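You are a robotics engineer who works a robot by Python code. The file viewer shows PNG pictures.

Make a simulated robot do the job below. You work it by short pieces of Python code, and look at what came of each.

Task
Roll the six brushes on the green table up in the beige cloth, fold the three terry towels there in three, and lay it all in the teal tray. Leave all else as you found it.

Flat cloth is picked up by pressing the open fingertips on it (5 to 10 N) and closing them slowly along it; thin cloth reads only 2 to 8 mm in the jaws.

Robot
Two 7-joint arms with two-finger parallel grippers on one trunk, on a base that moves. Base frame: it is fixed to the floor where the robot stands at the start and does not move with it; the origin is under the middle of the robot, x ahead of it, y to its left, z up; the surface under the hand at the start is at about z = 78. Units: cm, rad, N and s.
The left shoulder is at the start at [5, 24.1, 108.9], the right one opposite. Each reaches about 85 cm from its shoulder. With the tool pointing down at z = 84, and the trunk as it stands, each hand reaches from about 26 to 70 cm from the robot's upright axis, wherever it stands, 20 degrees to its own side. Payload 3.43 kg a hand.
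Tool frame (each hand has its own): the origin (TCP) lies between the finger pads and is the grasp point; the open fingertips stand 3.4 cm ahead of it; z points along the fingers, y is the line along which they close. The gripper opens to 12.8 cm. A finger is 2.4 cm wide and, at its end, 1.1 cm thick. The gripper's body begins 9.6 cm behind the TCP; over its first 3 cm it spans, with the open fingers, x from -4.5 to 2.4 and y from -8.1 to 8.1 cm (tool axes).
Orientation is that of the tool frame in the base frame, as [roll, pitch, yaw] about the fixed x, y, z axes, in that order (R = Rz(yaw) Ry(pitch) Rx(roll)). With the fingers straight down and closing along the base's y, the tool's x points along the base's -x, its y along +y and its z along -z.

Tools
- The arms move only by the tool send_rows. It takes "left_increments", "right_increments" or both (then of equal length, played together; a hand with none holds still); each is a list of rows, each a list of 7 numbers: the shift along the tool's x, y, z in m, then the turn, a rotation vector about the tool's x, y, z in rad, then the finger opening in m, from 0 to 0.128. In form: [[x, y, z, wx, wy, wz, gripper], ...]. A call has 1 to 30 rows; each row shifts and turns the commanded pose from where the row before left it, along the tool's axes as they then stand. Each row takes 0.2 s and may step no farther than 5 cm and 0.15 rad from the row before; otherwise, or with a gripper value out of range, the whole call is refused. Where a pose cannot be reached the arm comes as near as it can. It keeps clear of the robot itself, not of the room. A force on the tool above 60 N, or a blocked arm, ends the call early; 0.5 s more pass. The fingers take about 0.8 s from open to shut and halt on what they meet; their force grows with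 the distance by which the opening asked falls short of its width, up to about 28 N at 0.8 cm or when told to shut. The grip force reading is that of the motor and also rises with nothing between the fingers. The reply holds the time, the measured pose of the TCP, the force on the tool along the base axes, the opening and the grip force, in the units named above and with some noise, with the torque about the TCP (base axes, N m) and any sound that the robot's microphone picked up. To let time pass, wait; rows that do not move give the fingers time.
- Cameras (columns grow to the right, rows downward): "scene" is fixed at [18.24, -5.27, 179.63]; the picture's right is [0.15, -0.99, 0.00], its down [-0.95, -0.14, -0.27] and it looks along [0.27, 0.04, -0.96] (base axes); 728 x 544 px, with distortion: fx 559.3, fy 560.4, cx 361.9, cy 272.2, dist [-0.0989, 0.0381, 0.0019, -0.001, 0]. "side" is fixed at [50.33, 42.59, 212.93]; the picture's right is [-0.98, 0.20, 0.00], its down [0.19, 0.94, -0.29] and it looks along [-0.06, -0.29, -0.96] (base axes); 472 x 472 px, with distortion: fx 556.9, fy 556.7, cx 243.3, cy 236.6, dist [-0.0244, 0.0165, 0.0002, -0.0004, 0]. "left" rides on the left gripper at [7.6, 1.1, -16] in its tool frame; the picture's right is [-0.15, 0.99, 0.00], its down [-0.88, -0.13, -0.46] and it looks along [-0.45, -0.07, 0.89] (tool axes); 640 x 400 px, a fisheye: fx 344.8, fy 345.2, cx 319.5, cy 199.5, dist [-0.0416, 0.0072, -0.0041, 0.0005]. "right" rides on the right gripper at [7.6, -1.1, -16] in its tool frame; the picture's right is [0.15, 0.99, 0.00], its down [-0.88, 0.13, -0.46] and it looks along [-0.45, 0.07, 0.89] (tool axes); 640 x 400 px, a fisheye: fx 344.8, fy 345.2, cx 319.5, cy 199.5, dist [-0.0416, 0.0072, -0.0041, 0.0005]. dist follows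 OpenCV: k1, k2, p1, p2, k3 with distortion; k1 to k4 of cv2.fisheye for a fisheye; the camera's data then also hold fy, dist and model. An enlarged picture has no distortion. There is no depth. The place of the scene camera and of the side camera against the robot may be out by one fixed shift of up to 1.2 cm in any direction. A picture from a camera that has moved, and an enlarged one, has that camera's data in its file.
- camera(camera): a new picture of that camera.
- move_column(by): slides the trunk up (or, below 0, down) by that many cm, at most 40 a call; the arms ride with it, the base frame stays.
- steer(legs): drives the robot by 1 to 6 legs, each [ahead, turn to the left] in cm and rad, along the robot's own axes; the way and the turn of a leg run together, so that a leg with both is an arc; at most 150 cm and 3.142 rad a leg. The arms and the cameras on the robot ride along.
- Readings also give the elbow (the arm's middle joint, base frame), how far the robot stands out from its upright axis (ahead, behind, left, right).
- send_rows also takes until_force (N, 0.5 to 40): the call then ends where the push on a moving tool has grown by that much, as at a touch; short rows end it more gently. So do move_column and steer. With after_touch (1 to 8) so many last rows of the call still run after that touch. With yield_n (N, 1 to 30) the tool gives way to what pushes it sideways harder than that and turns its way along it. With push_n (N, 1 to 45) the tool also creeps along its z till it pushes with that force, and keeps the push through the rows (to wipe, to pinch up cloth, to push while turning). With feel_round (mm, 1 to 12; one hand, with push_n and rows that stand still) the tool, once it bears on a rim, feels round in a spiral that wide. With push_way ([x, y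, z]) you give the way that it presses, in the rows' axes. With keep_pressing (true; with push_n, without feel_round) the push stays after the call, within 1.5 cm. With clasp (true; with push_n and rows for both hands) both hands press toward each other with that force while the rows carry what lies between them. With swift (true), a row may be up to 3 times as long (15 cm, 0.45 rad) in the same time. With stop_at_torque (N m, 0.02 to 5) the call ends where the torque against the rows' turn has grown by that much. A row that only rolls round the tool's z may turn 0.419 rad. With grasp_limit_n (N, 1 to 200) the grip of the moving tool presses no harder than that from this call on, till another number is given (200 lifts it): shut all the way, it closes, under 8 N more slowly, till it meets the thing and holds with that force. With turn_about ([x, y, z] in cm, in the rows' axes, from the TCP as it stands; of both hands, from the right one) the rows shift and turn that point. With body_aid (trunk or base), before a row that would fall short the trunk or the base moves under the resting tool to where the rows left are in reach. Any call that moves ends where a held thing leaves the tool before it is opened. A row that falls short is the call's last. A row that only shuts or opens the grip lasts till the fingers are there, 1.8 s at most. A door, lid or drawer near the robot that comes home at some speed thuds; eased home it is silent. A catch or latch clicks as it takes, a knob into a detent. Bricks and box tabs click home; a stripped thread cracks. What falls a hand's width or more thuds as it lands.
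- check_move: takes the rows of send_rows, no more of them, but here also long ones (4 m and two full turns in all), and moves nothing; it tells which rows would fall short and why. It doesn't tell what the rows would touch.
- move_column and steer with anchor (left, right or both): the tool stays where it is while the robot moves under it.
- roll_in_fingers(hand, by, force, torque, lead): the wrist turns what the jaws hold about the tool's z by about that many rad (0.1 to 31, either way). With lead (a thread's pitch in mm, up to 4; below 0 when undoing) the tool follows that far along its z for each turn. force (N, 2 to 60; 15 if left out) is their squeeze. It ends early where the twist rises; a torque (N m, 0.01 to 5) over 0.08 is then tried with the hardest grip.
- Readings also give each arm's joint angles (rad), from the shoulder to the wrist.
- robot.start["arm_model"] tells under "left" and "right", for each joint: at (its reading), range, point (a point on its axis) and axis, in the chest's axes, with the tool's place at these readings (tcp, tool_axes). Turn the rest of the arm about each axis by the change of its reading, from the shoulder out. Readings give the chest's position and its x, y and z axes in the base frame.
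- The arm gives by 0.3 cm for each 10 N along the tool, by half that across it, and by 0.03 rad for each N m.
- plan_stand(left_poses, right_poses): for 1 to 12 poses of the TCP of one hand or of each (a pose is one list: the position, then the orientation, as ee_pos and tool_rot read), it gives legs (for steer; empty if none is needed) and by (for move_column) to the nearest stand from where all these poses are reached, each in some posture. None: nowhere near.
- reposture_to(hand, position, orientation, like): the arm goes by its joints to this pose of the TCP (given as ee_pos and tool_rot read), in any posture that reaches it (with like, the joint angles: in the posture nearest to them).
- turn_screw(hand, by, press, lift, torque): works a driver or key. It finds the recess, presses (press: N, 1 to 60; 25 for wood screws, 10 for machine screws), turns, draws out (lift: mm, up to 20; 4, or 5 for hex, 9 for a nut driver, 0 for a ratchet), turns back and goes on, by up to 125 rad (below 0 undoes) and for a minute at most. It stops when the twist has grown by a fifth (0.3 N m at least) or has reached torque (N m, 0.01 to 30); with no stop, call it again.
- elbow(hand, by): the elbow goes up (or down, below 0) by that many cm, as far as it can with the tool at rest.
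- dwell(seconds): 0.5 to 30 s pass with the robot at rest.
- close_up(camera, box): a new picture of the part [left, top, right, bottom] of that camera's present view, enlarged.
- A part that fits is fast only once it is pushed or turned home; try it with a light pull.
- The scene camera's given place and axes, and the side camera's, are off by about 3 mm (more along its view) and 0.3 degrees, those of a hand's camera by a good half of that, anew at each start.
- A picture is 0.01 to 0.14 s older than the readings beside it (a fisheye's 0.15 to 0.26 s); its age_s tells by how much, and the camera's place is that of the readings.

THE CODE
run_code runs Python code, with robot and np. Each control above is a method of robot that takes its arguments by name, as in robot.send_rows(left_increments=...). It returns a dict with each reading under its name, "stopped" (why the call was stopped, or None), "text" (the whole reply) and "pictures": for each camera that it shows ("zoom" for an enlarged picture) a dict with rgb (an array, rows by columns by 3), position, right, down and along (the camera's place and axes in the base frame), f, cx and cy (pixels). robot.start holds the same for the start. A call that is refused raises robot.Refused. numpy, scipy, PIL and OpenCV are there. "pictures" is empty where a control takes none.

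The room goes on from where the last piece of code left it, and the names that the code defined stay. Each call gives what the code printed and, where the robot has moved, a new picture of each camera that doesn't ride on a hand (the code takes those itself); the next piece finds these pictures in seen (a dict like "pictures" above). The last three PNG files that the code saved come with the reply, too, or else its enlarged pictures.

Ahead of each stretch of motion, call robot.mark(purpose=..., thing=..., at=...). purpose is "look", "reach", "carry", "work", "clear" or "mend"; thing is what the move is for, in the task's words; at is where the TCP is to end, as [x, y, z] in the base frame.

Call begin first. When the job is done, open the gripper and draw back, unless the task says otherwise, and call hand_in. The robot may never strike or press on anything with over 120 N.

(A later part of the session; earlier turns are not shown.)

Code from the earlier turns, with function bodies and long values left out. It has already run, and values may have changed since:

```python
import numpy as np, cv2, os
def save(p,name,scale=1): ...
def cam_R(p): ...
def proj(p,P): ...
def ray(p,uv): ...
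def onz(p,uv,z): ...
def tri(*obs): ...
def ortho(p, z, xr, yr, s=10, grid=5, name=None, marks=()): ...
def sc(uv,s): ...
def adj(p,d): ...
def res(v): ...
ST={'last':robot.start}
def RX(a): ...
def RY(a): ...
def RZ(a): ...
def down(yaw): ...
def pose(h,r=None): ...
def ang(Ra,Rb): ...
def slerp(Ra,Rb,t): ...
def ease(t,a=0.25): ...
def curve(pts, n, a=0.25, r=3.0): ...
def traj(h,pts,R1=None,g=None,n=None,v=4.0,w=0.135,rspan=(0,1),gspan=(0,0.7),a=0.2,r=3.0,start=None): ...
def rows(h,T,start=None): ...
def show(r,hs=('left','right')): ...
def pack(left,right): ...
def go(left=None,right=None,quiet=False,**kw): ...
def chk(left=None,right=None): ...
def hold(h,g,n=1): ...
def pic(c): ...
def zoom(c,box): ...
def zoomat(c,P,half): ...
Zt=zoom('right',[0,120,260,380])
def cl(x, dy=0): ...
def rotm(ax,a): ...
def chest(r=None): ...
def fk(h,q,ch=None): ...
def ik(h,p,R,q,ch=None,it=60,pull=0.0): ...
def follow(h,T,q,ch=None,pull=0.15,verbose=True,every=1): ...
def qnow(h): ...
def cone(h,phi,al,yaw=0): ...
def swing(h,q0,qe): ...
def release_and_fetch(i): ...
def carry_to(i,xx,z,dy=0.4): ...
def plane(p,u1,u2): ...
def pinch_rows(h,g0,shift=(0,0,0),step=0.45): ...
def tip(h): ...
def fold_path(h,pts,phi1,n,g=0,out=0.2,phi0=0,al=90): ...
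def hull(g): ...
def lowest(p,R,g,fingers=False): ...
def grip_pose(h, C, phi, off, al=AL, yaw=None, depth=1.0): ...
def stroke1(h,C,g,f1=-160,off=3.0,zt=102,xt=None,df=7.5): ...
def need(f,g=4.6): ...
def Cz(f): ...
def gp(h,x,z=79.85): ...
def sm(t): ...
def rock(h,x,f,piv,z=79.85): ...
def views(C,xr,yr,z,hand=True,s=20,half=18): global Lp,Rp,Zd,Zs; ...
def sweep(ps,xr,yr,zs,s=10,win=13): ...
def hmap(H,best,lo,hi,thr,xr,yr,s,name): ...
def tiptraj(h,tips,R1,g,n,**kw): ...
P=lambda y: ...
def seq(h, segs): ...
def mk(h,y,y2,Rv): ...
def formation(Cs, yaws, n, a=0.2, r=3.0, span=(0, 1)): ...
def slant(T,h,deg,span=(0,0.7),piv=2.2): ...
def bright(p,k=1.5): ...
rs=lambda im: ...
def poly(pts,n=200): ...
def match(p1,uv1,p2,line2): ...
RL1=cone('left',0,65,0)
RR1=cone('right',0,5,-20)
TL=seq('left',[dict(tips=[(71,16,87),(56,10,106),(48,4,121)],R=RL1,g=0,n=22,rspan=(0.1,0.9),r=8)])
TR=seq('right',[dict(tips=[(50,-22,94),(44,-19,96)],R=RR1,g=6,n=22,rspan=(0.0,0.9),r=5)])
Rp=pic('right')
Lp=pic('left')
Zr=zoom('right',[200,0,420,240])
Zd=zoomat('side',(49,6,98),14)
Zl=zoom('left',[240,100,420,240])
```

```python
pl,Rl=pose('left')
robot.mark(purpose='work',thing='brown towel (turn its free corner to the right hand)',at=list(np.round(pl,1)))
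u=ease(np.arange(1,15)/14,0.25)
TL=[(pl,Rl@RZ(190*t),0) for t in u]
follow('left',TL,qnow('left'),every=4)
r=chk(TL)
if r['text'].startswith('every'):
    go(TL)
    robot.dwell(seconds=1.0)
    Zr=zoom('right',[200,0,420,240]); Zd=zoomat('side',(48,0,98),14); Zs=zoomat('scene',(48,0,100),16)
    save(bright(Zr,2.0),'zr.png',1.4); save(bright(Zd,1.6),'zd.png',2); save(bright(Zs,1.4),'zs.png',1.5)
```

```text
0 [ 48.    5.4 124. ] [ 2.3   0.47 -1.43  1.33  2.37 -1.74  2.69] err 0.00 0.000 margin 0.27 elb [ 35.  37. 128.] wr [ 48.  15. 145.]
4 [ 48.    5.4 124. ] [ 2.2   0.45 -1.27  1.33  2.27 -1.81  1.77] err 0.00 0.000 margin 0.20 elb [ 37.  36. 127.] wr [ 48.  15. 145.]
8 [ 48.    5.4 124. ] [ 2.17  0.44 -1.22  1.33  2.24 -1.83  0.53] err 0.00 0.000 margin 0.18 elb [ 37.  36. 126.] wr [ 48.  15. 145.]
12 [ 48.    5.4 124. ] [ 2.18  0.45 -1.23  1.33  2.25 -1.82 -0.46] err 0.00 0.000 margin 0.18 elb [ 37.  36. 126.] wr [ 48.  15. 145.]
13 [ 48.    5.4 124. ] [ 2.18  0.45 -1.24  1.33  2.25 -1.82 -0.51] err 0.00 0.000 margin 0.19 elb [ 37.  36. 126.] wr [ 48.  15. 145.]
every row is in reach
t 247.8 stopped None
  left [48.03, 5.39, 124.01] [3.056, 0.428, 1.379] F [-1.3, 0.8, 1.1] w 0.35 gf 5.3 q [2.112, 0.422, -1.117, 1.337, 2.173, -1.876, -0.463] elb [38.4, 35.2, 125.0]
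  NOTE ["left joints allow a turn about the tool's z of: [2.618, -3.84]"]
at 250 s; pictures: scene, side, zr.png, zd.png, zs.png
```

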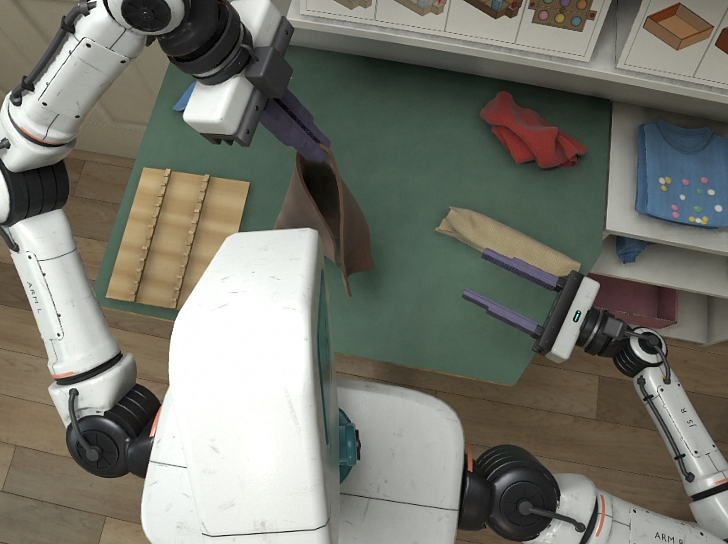

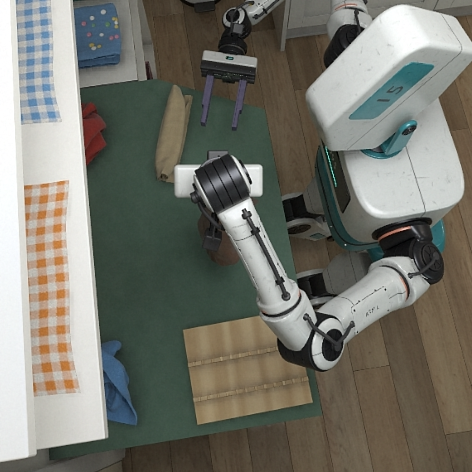

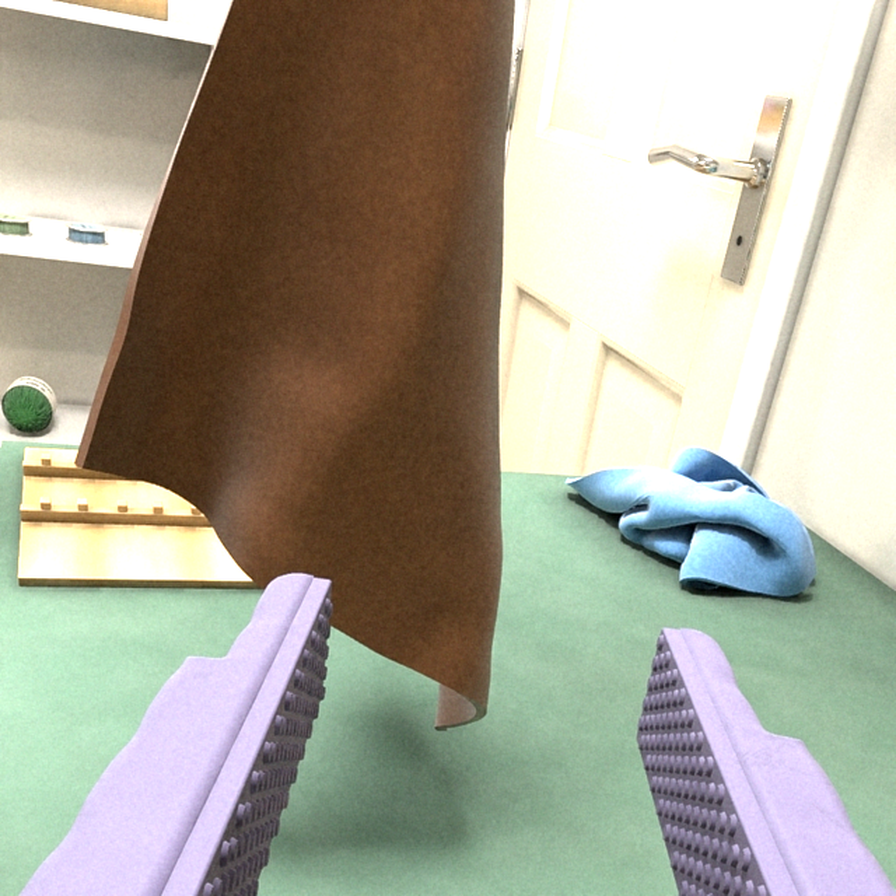

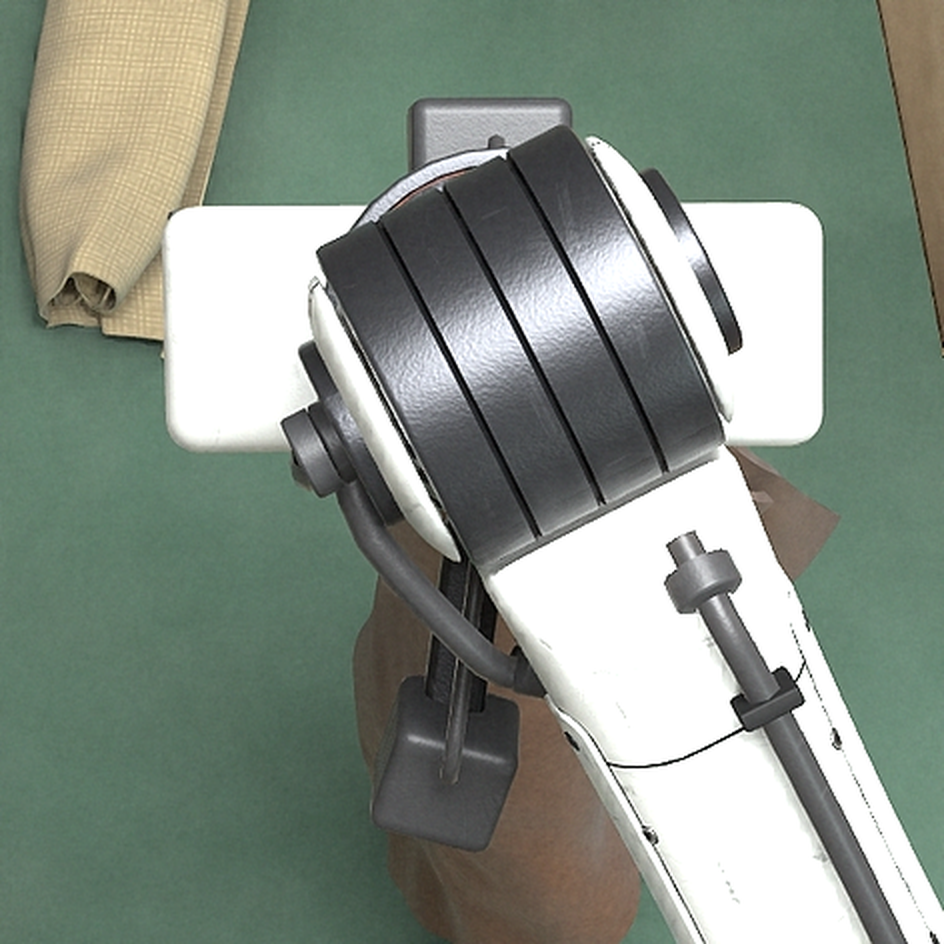

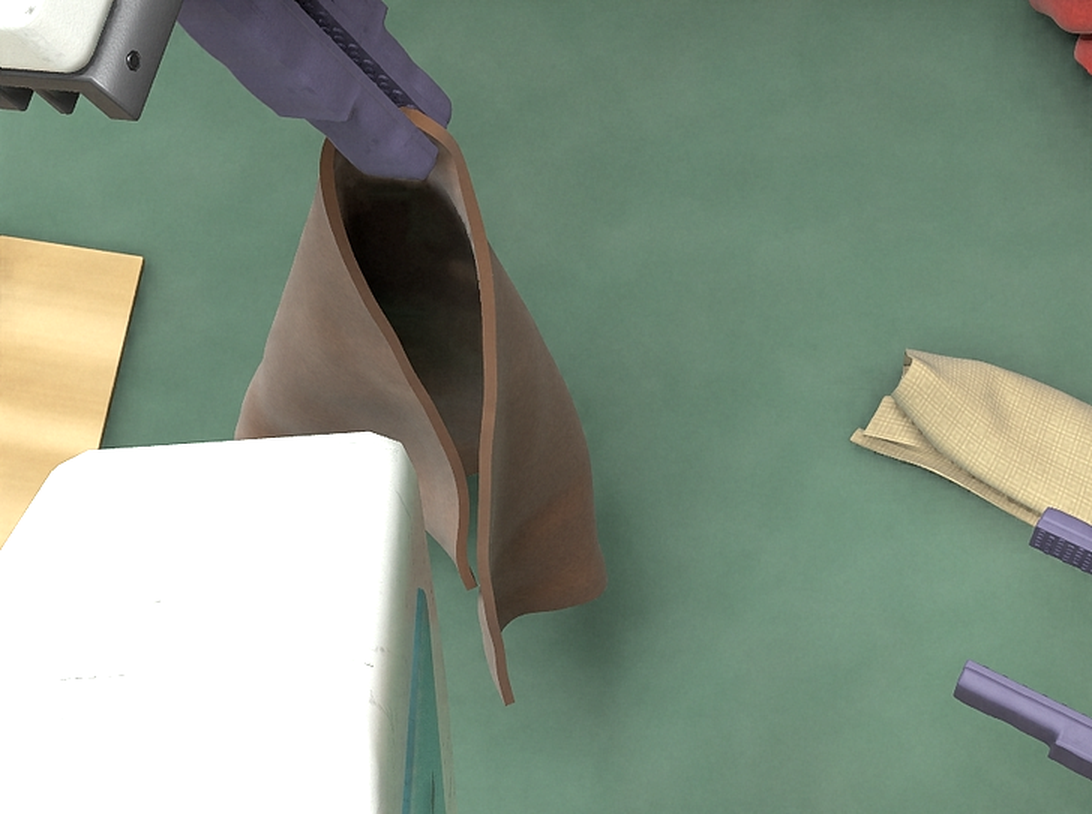

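```python
Dc=tri((Zr,sc((78,465),1.4)),(Zs,sc((509,704),1.5)),(Zd,sc((838,516),2))); print('D',Dc)
ls=[sc(uv,1.5) for uv in [(509,704),(500,660),(488,600),(483,540),(487,440),(489,350),(482,260)]]
for uv in [(92,420),(110,360),(132,285),(160,195),(200,75)]:
    print(uv,match(Zr,sc(uv,1.4),Zs,ls))
lb=[sc(uv,1.5) for uv in [(506,700),(500,660),(498,635),(515,617),(560,610),(600,595),(606,575)]]
for uv in [(110,473),(150,483),(200,510),(250,575),(400,662),(480,712)]:
    print('bottom',uv,match(Zr,sc(uv,1.4),Zs,lb))
print('tipL',tip('left'), np.linalg.norm(tip('left')-Dc[0]))
print('B ray',onz(Zs,sc((472,587),1.5),95),onz(Zs,sc((472,587),1.5),93))
```

```text
D (array([37.37,  0.8 , 92.58]), array([0.21, 0.68, 0.59]))
(92, 420) (array([37.67,  0.23, 94.37]), np.float64(0.01))
(110, 360) (array([38.29,  0.49, 96.18]), np.float64(0.04))
(132, 285) (array([38.98,  0.77, 98.35]), np.float64(0.0))
(160, 195) (array([ 39.84,   1.12, 100.86]), np.float64(0.01))
(200, 75) (array([ 40.97,   1.34, 104.04]), np.float64(0.01))
bottom (110, 473) (array([38.16,  0.46, 92.61]), np.float64(0.0))
bottom (150, 483) (array([39.45,  0.86, 92.19]), np.float64(0.02))
bottom (200, 510) (array([41.12,  1.13, 91.19]), np.float64(0.01))
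bottom (250, 575) (array([42.67, -0.31, 89.41]), np.float64(0.0))
bottom (400, 662) (array([46.57, -2.99, 87.09]), np.float64(2.12))
bottom (480, 712) (array([48.47, -3.32, 84.98]), np.float64(4.68))
tipL [ 48.04731267   3.95436426 120.92801196] 30.4559485434644
B ray [41.83042074  2.32546069 95.        ] [42.39057171  2.50899238 93.        ]
at 250 s; pictures: none, as the robot has not moved
```

```python
Zl=zoomat('left',(42,2,95),14); Zd=zoomat('side',(40,1.5,94),6); Zs2=zoomat('scene',(40,1.5,95),7)
save(bright(Zl,1.8),'zl.png',1.4); save(bright(Zd,1.8),'zd.png',2); save(bright(Zs2,1.4),'zs.png',1.5)
for z in (92,94,96,98):
    P=onz(Zs,sc((472,587),1.5),z); print(z,P.round(1),(proj(Zl,P)*1.4).round(0),(proj(Zd,P)*2).round(0),np.linalg.norm(P-tip('left')).round(1))
```

```text
92 [42.7  2.6 92. ] [518. 344.] [291. 648.] 29.5
94 [42.1  2.4 94. ] [506. 379.] [331. 576.] 27.6
96 [41.6  2.2 96. ] [494. 415.] [372. 501.] 25.8
98 [41.   2.1 98. ] [480. 454.] [414. 424.] 24.1
at 254 s; pictures: zl.png, zd.png, zs.png
```

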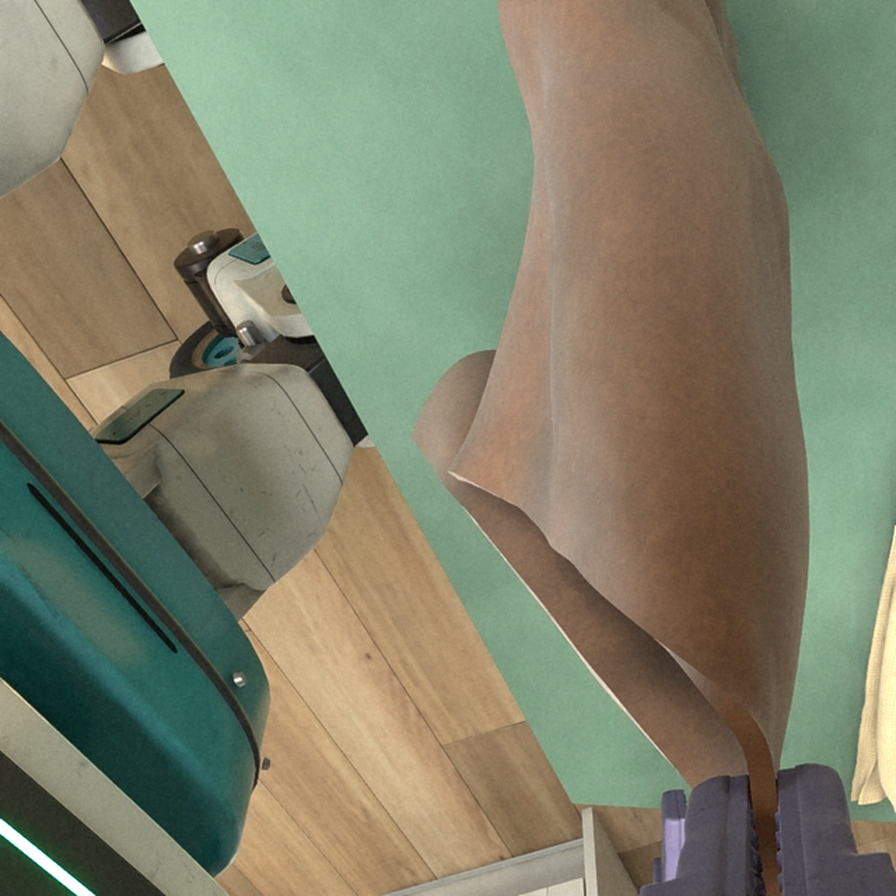

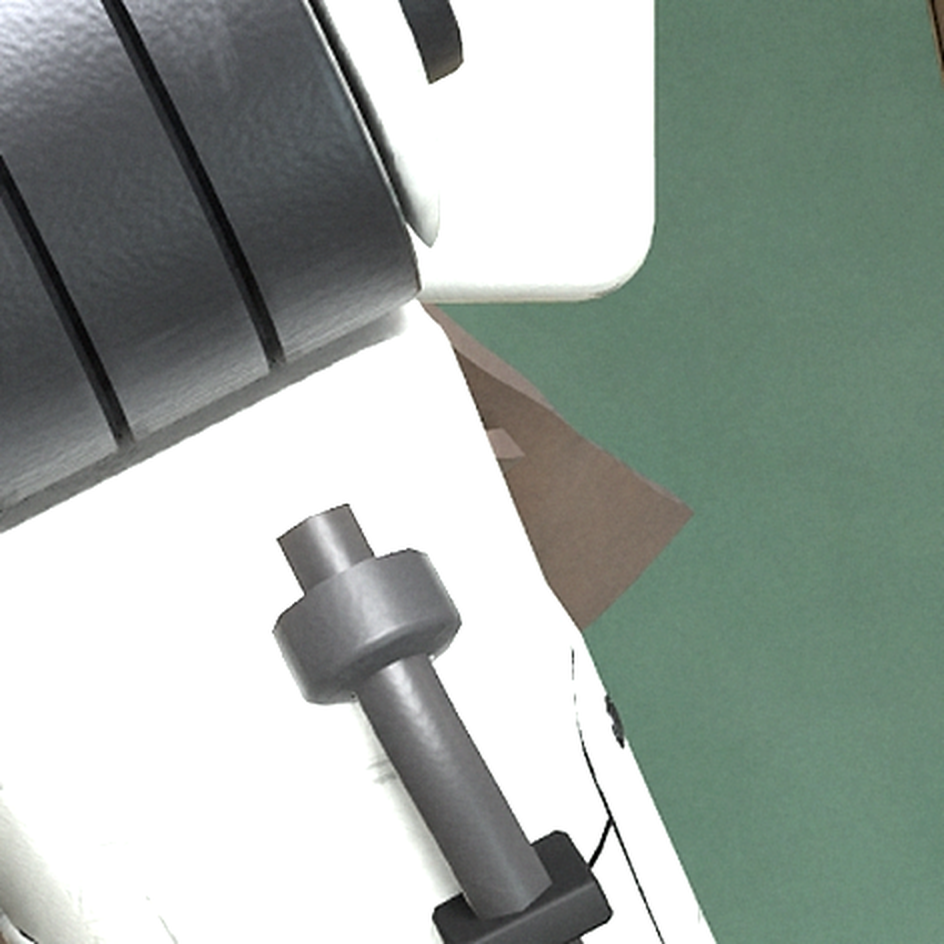

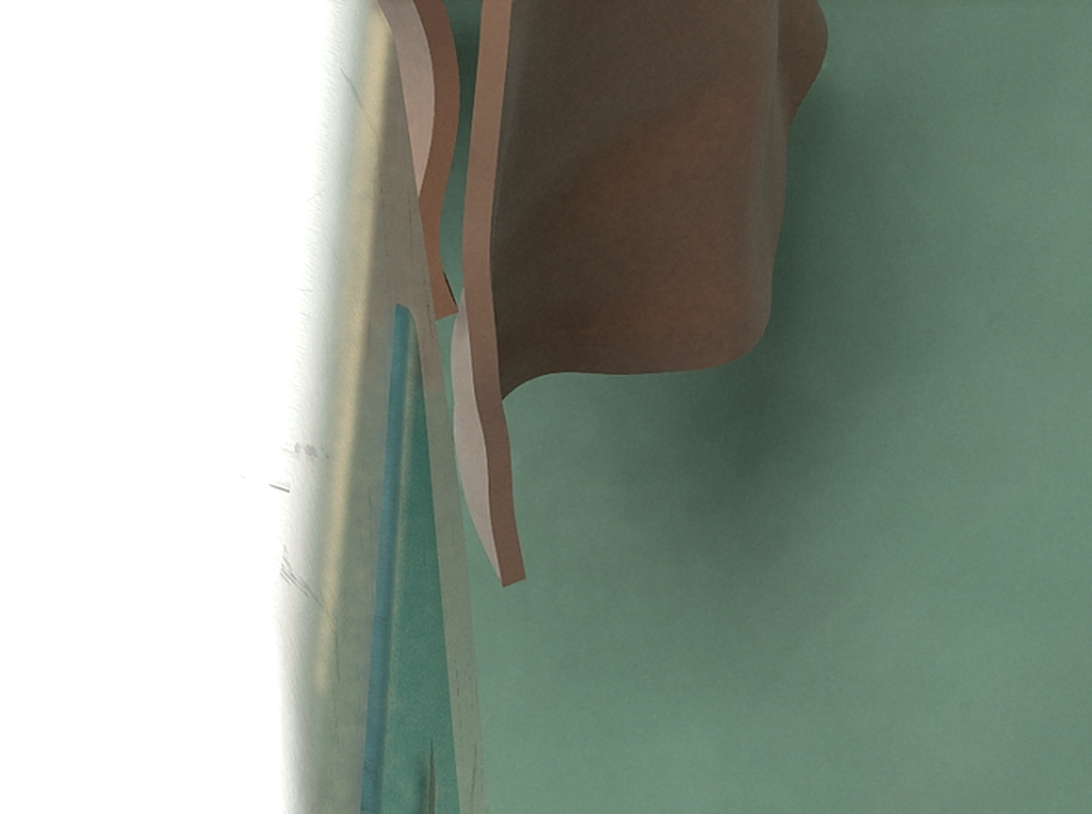

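```python
Lp=pic('left'); save(Lp,'h.png',1.5)
cands=[]
for k,v in list(globals().items()):
    if isinstance(v,dict) and 'rgb' in v and 'position' in v:
        try:
            uv=proj(v,np.array([75,-96,82.])); H,W=v['rgb'].shape[:2]
            if 0<uv[0]<W and 0<uv[1]<H and (np.array([75,-96,82.])-v['position'])@np.array(v['along'])>0: cands.append(k); print(k,uv.round(0),np.round(v['position'],1))
        except Exception as e: pass
import os; print([f for f in os.listdir('.') if not f.endswith('_zoom.png')][:80])
```

```text
Lp [451. 249.] [ 50.4  18.7 135.4]
R1p [124. 222.] [ 37.4 -26.8 122.7]
Zt [451. 222.] [ 37.4 -26.8 122.7]
['o3.png', 'now.json', '.link', 'r.png', '.new', 'zn.png', '.mark', 'h0.png', 's.png', 'h.png', 'zh.png', 'lr.png', '.shown', 'z3.png', 'z1.png', 'o1.png', 'l.png', 'printed.txt', 'zd.png', 'zr.png', 'o2.png', 'pics', 'z2.png', 'roll.png', 'zl.png', 'zs.png', 'zb.png']
at 256 s; pictures: h.png
```

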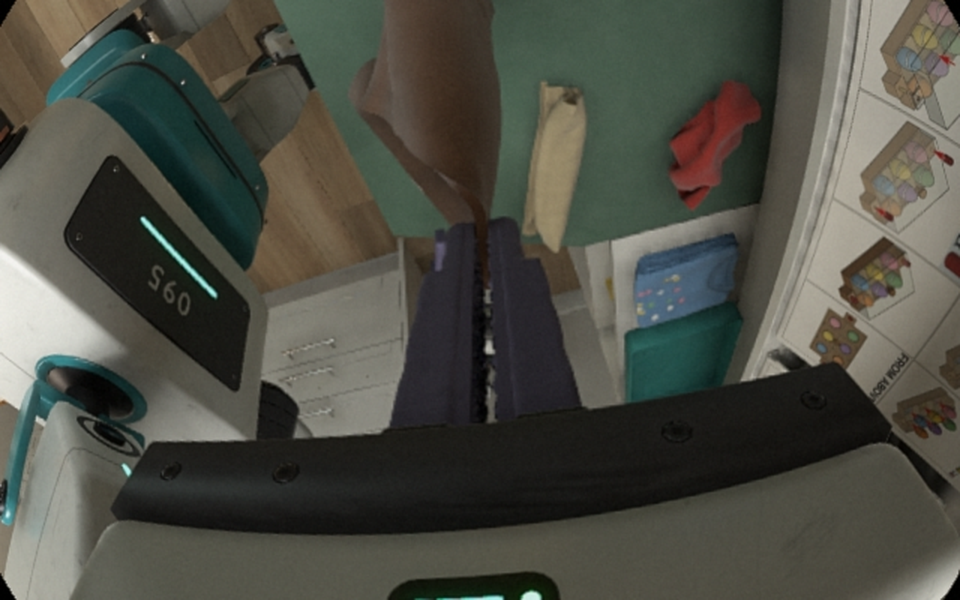

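```python
Zt2=zoom('left',[400,180,510,290]); save(bright(Zt2,1.5),'z1.png',1.4); save(bright(Zt,1.3),'z2.png',1.4); print(Zt['rgb'].shape)
```

```text
(640, 640, 3)
at 256 s; pictures: z1.png, z2.png
```

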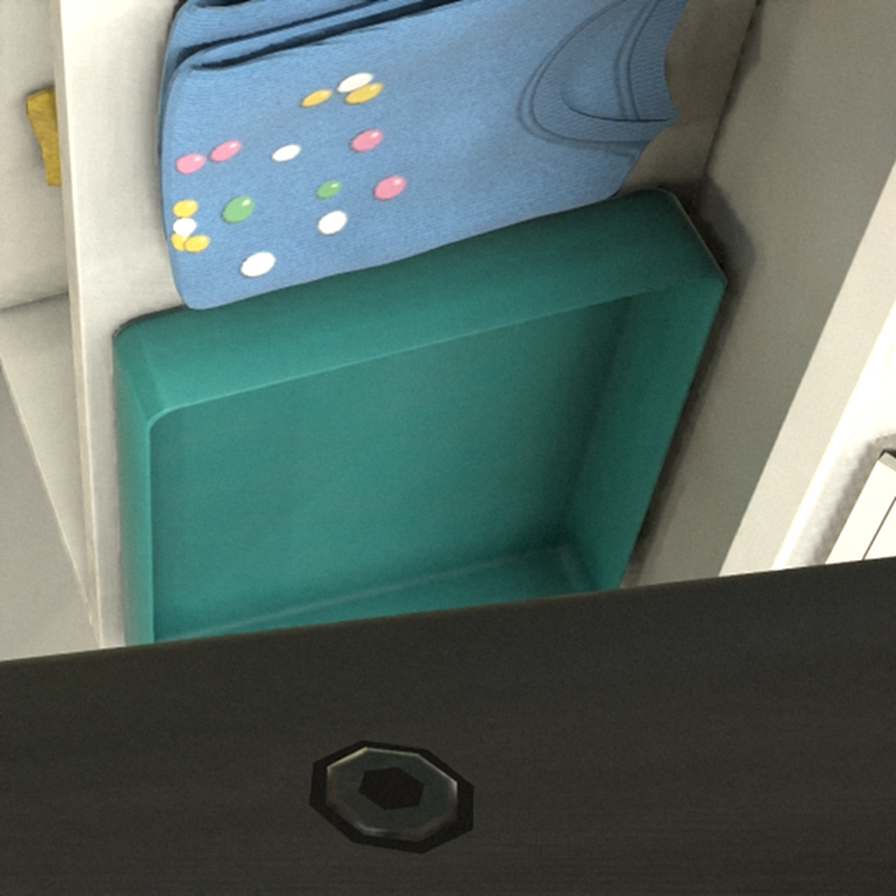

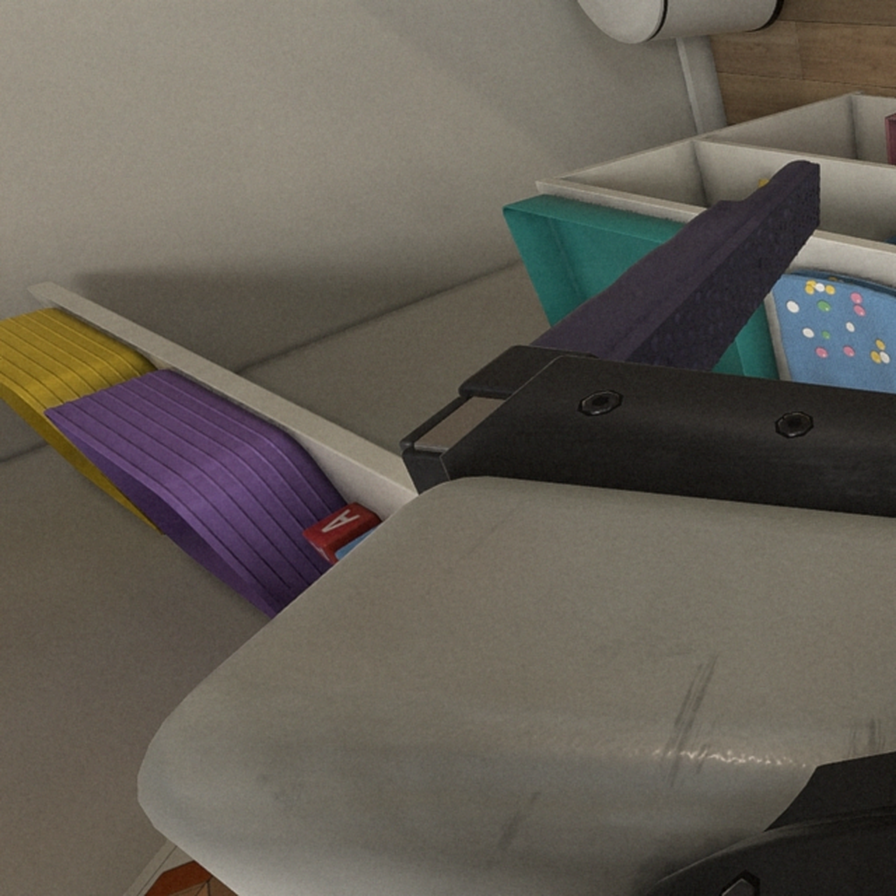

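```python
for z in (76,77,78):
    print('z',z)
    for nme,uv in [('outer bottom near-left',(118,332)),('outer bottom far-left',(668,192)),('inner far-right',(565,545)),('inner near-right?',(155,640)),('cab front',(75,330)),('cab front2',(100,640))]:
        print('  ',nme,onz(Zt2,sc(uv,1.4),z+(0.3 if 'inner' in nme else 0)).round(1))
for h in (82,83,84,85):
    print(h,onz(Zt2,sc((153,420),1.4),h).round(1),onz(Zt2,sc((724,278),1.4),h).round(1),onz(Zt,sc((503,207),1.4),h).round(1))
print('Zt inner corner',onz(Zt,sc((548,222),1.4),77.3).round(1),'cab corner',onz(Zt,sc((537,182),1.4),77).round(1))
print('white dot',tri((Zt2,sc((258,263),1.4)),(Zt,sc((793,307),1.4))))
```

```text
z 76
   outer bottom near-left [ 64.  -80.5  76. ]
   outer bottom far-left [ 91.4 -81.6  76. ]
   inner far-right [  89.9 -119.1   76.3]
   inner near-right? [  64.1 -117.6   76.3]
   cab front [ 61.9 -79.2  76. ]
   cab front2 [  60.8 -116.2   76. ]
z 77
   outer bottom near-left [ 63.7 -78.9  77. ]
   outer bottom far-left [ 90.7 -79.9  77. ]
   inner far-right [  89.2 -116.7   77.3]
   inner near-right? [  63.9 -115.3   77.3]
   cab front [ 61.7 -77.6  77. ]
   cab front2 [  60.6 -114.    77. ]
z 78
   outer bottom near-left [ 63.5 -77.2  78. ]
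   outer bottom far-left [ 90.  -78.2  78. ]
   inner far-right [  88.6 -114.4   78.3]
   inner near-right? [  63.7 -113.    78.3]
   cab front [ 61.5 -75.9  78. ]
   cab front2 [  60.4 -111.7   78. ]
82 [ 63.8 -79.3  82. ] [ 91.  -80.4  82. ] [  62.4 -114.8   82. ]
83 [ 63.6 -77.5  83. ] [ 90.2 -78.6  83. ] [  61.8 -112.6   83. ]
84 [ 63.3 -75.6  84. ] [ 89.5 -76.7  84. ] [  61.2 -110.4   84. ]
85 [ 63.1 -73.8  85. ] [ 88.7 -74.9  85. ] [  60.6 -108.3   85. ]
Zt inner corner [  66.5 -115.3   77.3] cab corner [  60.5 -114.6   77. ]
white dot (array([ 69.  , -68.21,  81.76]), array([0.12, 0.12]))
at 256 s; pictures: none, as the robot has not moved
```

```python
pl,Rl=pose('left'); tl=tip('left')
Q=RZ(38); Dn=tl+np.array([2,0,0])+Q@(np.array([37.25,0.2,92.8])-tl); fd=Q@np.array([0.96,0.28,0]); fd/=np.linalg.norm(fd)
yawR=np.degrees(np.arctan2(fd[1],fd[0]))-90; RD=cone('right',0,3,yawR); print(Dn,fd,yawR)
robot.mark(purpose='reach',thing='brown towel (second corner)',at=list(np.round(Dn-10*fd,1)))
TL=seq('left',[dict(tips=[tl+(2,0,0)],R=Q@Rl,g=0,n=10,a=0.4)])
TR=seq('right',[dict(tips=[Dn-7*fd+(0,0,1)],R=RD,g=3.5,n=10)])
follow('left',TL,qnow('left'),every=9); follow('right',TR,qnow('right'),every=9)
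r=chk(TL,TR)
if r['text'].startswith('every'):
    go(TL,TR); ST['last']=robot.dwell(seconds=1.5)
    Zr=zoomat('right',Dn+(0,0,2),8); Zs=zoomat('scene',Dn+(1,1,2),8); Zd=zoomat('side',Dn+(1,1,2),8)
    save(bright(Zr,1.8),'zr.png',1.4); save(bright(Zd,1.6),'zd.png',2); save(bright(Zs,1.4),'zs.png',1.5)
```

```text
[43.85033162 -5.6516046  92.8       ] [0.58410511 0.81167803 0.        ] -35.73979529168803
0 [ 48.1   5.4 124. ] [ 2.16  0.44 -1.2   1.34  2.23 -1.83 -0.48] err 0.00 0.000 margin 0.18 elb [ 37.  36. 126.] wr [ 48.  15. 145.]
9 [ 49.1   5.1 124. ] [ 2.29  0.47 -1.32  1.48  2.09 -1.72  0.17] err 0.00 0.000 margin 0.29 elb [ 35.  36. 128.] wr [ 43.  13. 145.]
0 [ 42.7 -21.8  96.2] [ 1.54  1.81 -1.97  2.23 -0.03  0.77 -1.98] err 0.00 0.000 margin 0.28 elb [  8. -55. 109.] wr [ 34. -44.  98.]
6 [ 39.  -16.1  94.5] [ 1.08  1.8  -1.86  2.51  0.6   0.49 -2.82] err 0.45 0.012 margin 0.00 elb [  9. -55. 111.] wr [ 27. -36.  96.]
7 [ 38.4 -15.1  94.3] [ 1.08  1.76 -1.92  2.51  0.72  0.5  -3.  ] err 1.22 0.032 margin 0.00 elb [ 10. -55. 111.] wr [ 26. -36.  94.]
8 [ 37.9 -14.3  94. ] [ 1.5   1.78 -2.36  2.51  0.67  0.46 -3.  ] err 1.76 0.046 margin 0.00 elb [  9. -55. 108.] wr [ 26. -35.  93.]
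9 [ 37.8 -14.1  94. ] [ 1.62  1.79 -2.49  2.51  0.65  0.44 -3.  ] err 1.92 0.050 margin 0.00 elb [  8. -55. 107.] wr [ 26. -35.  93.]
right hand would fall short: row 7, 8, 9 (row 7: joint 4 at its end (1 is at the shoulder); short by 0.7 cm and 0.017 rad; the last pose is in reach with the trunk moved by 5.0 cm; with body_aid the robot looks for a place from which the rows are in reach)
at 256 s; pictures: scene, side
```

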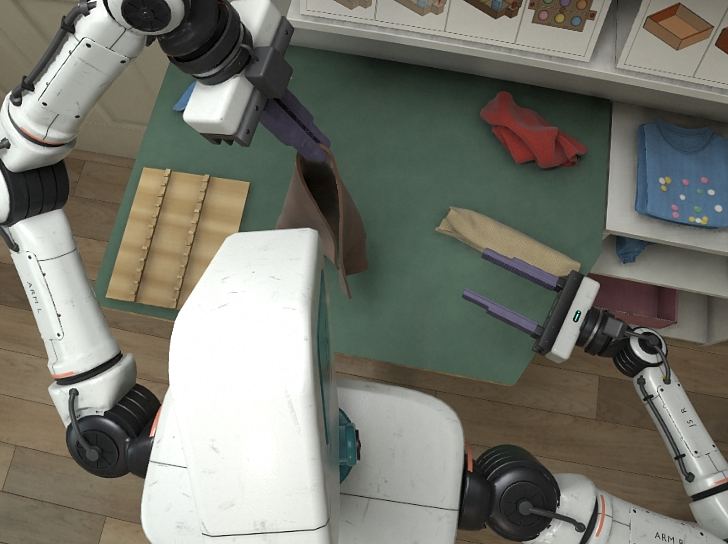

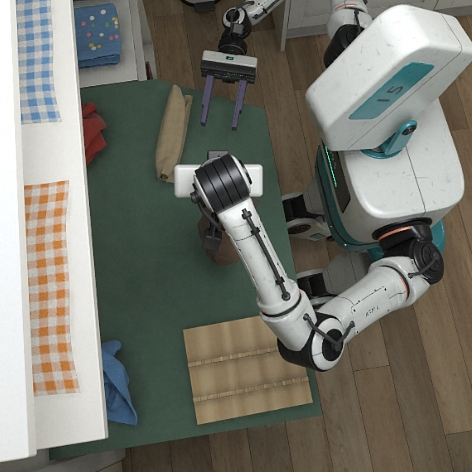

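```python
Q=RZ(55); sh=np.array([4,0,0]); Dn=tl+sh+Q@(np.array([37.1,0.1,92.8])-tl); fd=Q@np.array([0.96,0.28,0]); fd/=np.linalg.norm(fd)
yawR=np.degrees(np.arctan2(fd[1],fd[0]))-90; RD=cone('right',0,5,yawR); print(Dn,fd,yawR)
robot.mark(purpose='reach',thing='brown towel (second corner)',at=list(np.round(Dn-10*fd,1)))
TL=seq('left',[dict(tips=[tl+sh],R=Q@Rl,g=0,n=13,a=0.4)])
TR=seq('right',[dict(tips=[Dn-7*fd+(0,0,1)],R=RD,g=3.5,n=13)])
follow('left',TL,qnow('left'),every=12); follow('right',TR,qnow('right'),every=12)
r=chk(TL,TR)
if r['text'].startswith('every'):
    go(TL,TR); ST['last']=robot.dwell(seconds=1.5)
    Zr=zoomat('right',Dn+(0,0,2),8); Zs=zoomat('scene',Dn+(1,1,2),8); Zd=zoomat('side',Dn+(1,1,2),8)
    save(bright(Zr,1.8),'zr.png',1.4); save(bright(Zd,1.6),'zd.png',2); save(bright(Zs,1.4),'zs.png',1.5)
```

```text
[48.92550245 -7.22392181 92.8       ] [0.32127081 0.94698736 0.        ] -18.73979529168804
0 [ 48.1   5.4 124. ] [ 2.16  0.44 -1.2   1.34  2.23 -1.83 -0.48] err 0.00 0.000 margin 0.18 elb [ 37.  36. 126.] wr [ 48.  15. 145.]
12 [ 50.9   4.8 124. ] [ 2.34  0.41 -1.39  1.46  2.02 -1.72  0.43] err 0.00 0.000 margin 0.28 elb [ 35.  35. 130.] wr [ 43.  10. 145.]
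0 [ 42.9 -22.   96.2] [ 1.54  1.8  -1.96  2.21 -0.03  0.78 -1.97] err 0.00 0.000 margin 0.30 elb [  9. -55. 109.] wr [ 35. -44.  98.]
12 [ 45.6 -17.1  94.1] [ 0.79  1.58 -1.29  2.19  0.13  0.63 -2.15] err 0.00 0.000 margin 0.32 elb [ 16. -55. 108.] wr [ 38. -39.  96.]
every row is in reach
t 258.7 stopped None
  left [50.87, 4.69, 123.99] [3.06, 0.424, 2.339] F [1.0, 0.3, -0.4] w 0.35 gf 5.0 q [2.313, 0.407, -1.342, 1.456, 1.997, -1.751, 0.445] elb [35.2, 34.6, 129.41]
  right [45.65, -17.12, 94.14] [-3.077, -1.485, 1.176] F [-2.4, 6.7, -2.2] w 3.39 gf 0.1 q [1.801, 1.578, -2.299, 2.194, 0.129, 0.627, -2.142] elb [15.5, -55.1, 108.3]
  NOTE ["left joints allow a turn about the tool's z of: [3.491, -2.967]", "right joints allow a turn about the tool's z of: [5.061, -0.873]"]
at 262 s; pictures: scene, side, zr.png, zd.png, zs.png
```

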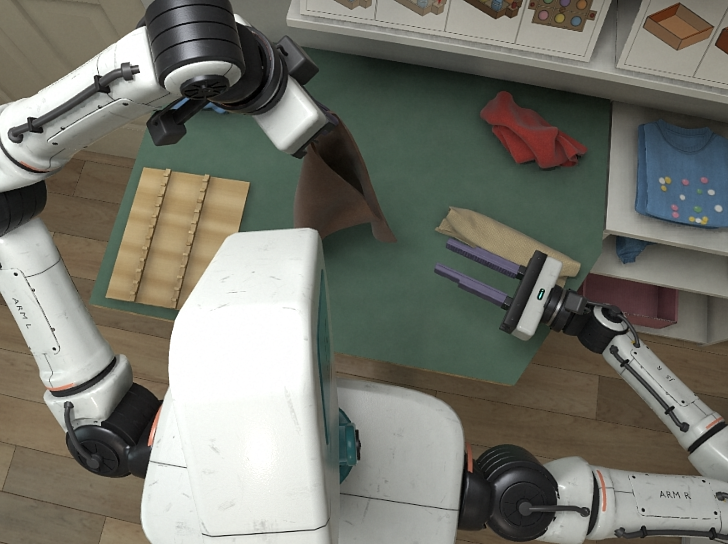

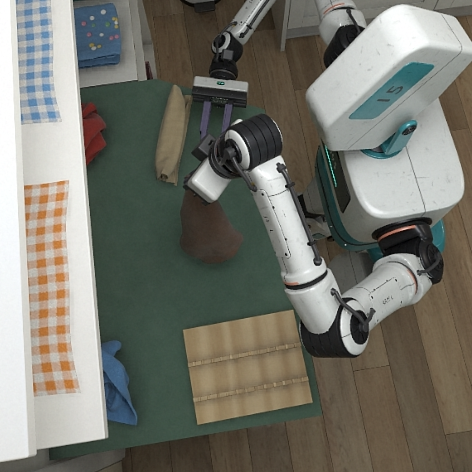

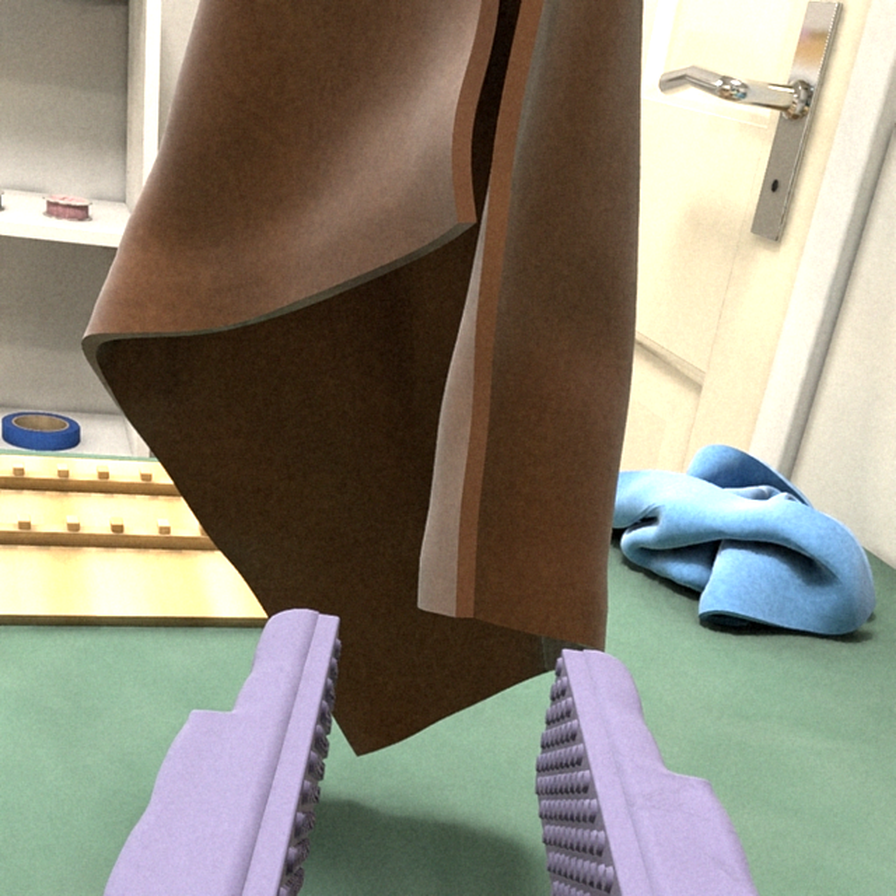

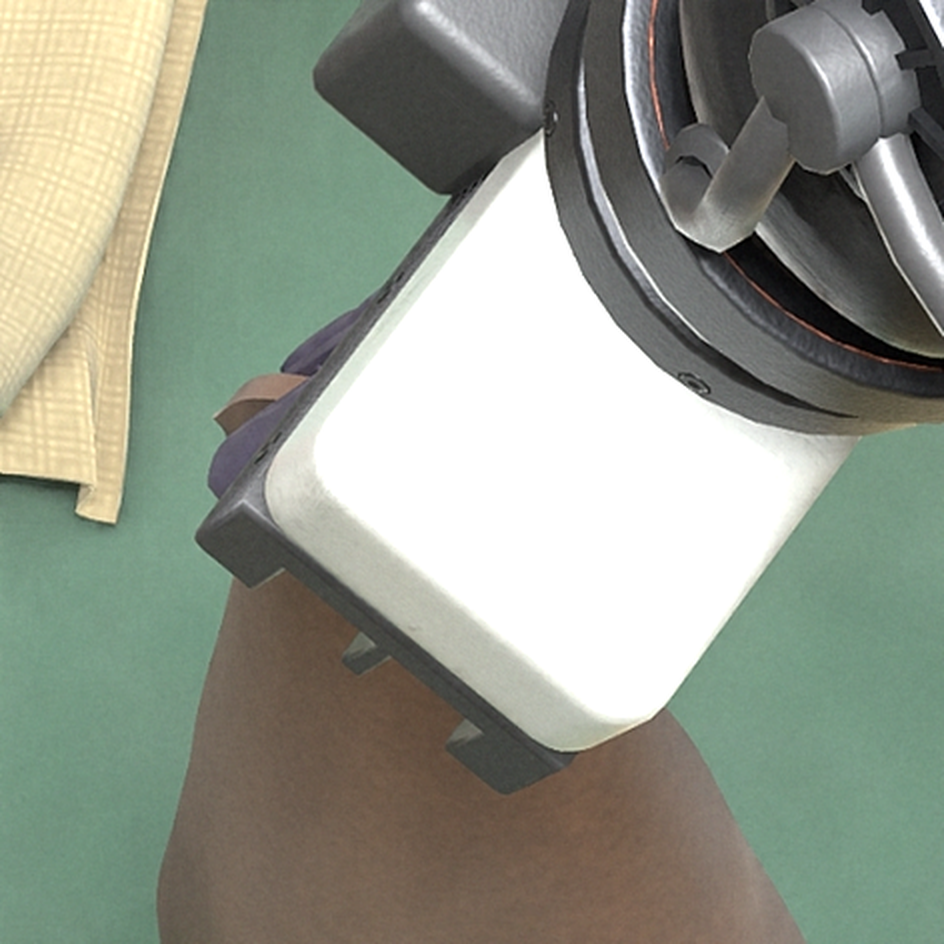

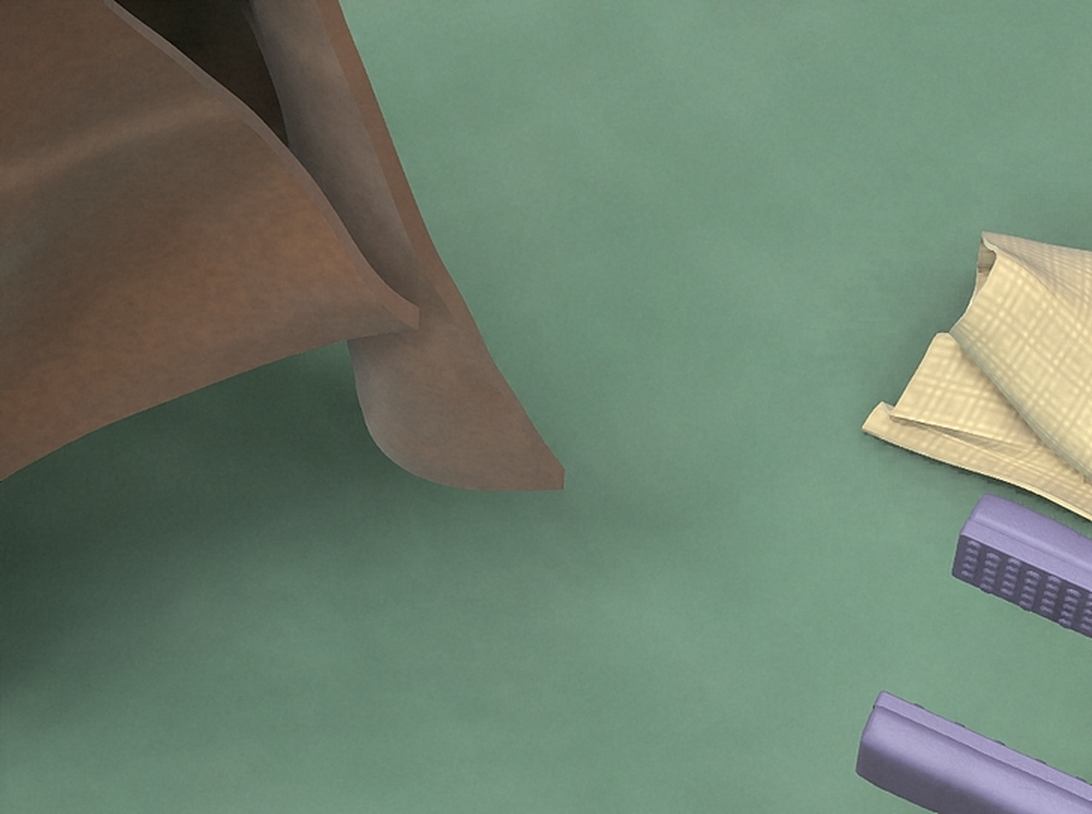

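```python
Zr2=zoomat('right',Dn+(0,0,2),8); Zs2=zoomat('scene',Dn+(1,1,2),8)
print('diff',np.abs(Zr2['rgb'].astype(float)-Zr['rgb']).mean(),np.abs(Zs2['rgb'].astype(float)-Zs['rgb']).mean())
D1=tri((Zr,sc((465,617),1.4)),(Zs,sc((564,478),1.5))); print('D',D1)
print('B',tri((Zr,sc((466,223),1.4)),(Zs,sc((418,317),1.5))))
print('C',onz(Zr,sc((358,755),1.4),80))
ls=[sc(uv,1.5) for uv in [(564,478),(520,415),(480,345),(440,275),(400,185),(360,80)]]
for uv in [(466,540),(476,450),(484,350)]: print(match(Zr,sc(uv,1.4),Zs,ls))
lb=[sc(uv,1.5) for uv in [(564,489),(500,490),(440,483),(395,460),(368,425),(356,380)]]
for uv in [(445,613),(430,610),(420,607)]: print('bottom',match(Zr,sc(uv,1.4),Zs,lb))
save(np.hstack([bright(Zr,1.8),bright(Zr2,1.8)]),'zr.png',1)
```

```text
diff 8.573185221354167 2.805903810738065
D (array([49.78, -6.78, 92.03]), array([0.12, 0.12]))
B (array([49.76, -3.56, 99.5 ]), array([0.06, 0.06]))
C [52.72955608  7.87332716 80.        ]
(array([49.95, -6.  , 93.53]), np.float64(0.0))
(array([50.11, -5.34, 95.31]), np.float64(0.01))
(array([50.2 , -4.73, 97.26]), np.float64(0.01))
bottom (array([51.11, -2.53, 90.26]), np.float64(0.01))
bottom (array([49.35, -6.01, 91.88]), np.float64(0.0))
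bottom (array([49.33, -5.4 , 91.68]), np.float64(0.0))
at 262 s; pictures: zr.png
```

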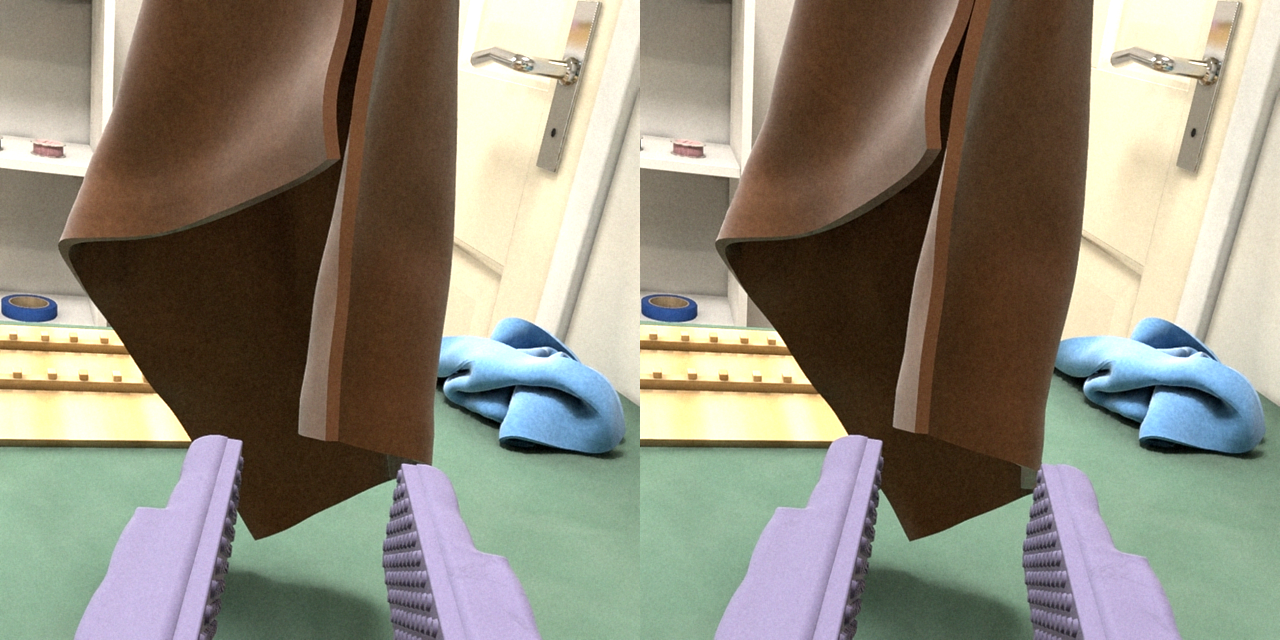

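```python
tD=np.array([49.3,-4.55,92.75]); RD=cone('right',0,5,-8)
robot.mark(purpose='reach',thing='brown towel (second corner)',at=list(np.round(tD-3.4*RD[:,2],1)))
TR=seq('right',[dict(tips=[tD-4*RD[:,2],tD],R=RD,g=4.0,n=7,rspan=(0,0.6))])
r=chk(right=TR)
if r['text'].startswith('every'):
    go(right=TR)
    Zr=zoomat('right',tD,6); Zs=zoomat('scene',tD,7)
    save(bright(Zr,1.8),'zr.png',1.2); save(bright(Zs,1.4),'zs.png',1.3)
```

```text
every row is in reach
t 263.6 stopped None
  right [48.78, -7.86, 93.1] [3.096, -1.482, 1.478] F [-2.5, 5.6, -4.1] w 3.88 gf 0.0 q [1.531, 1.164, -2.019, 2.042, 0.276, 0.583, -2.231] elb [27.8, -51.9, 107.9]
  NOTE ["right joints allow a turn about the tool's z of: [5.585, -1.92]"]
at 264 s; pictures: scene, side, zr.png, zs.png
```

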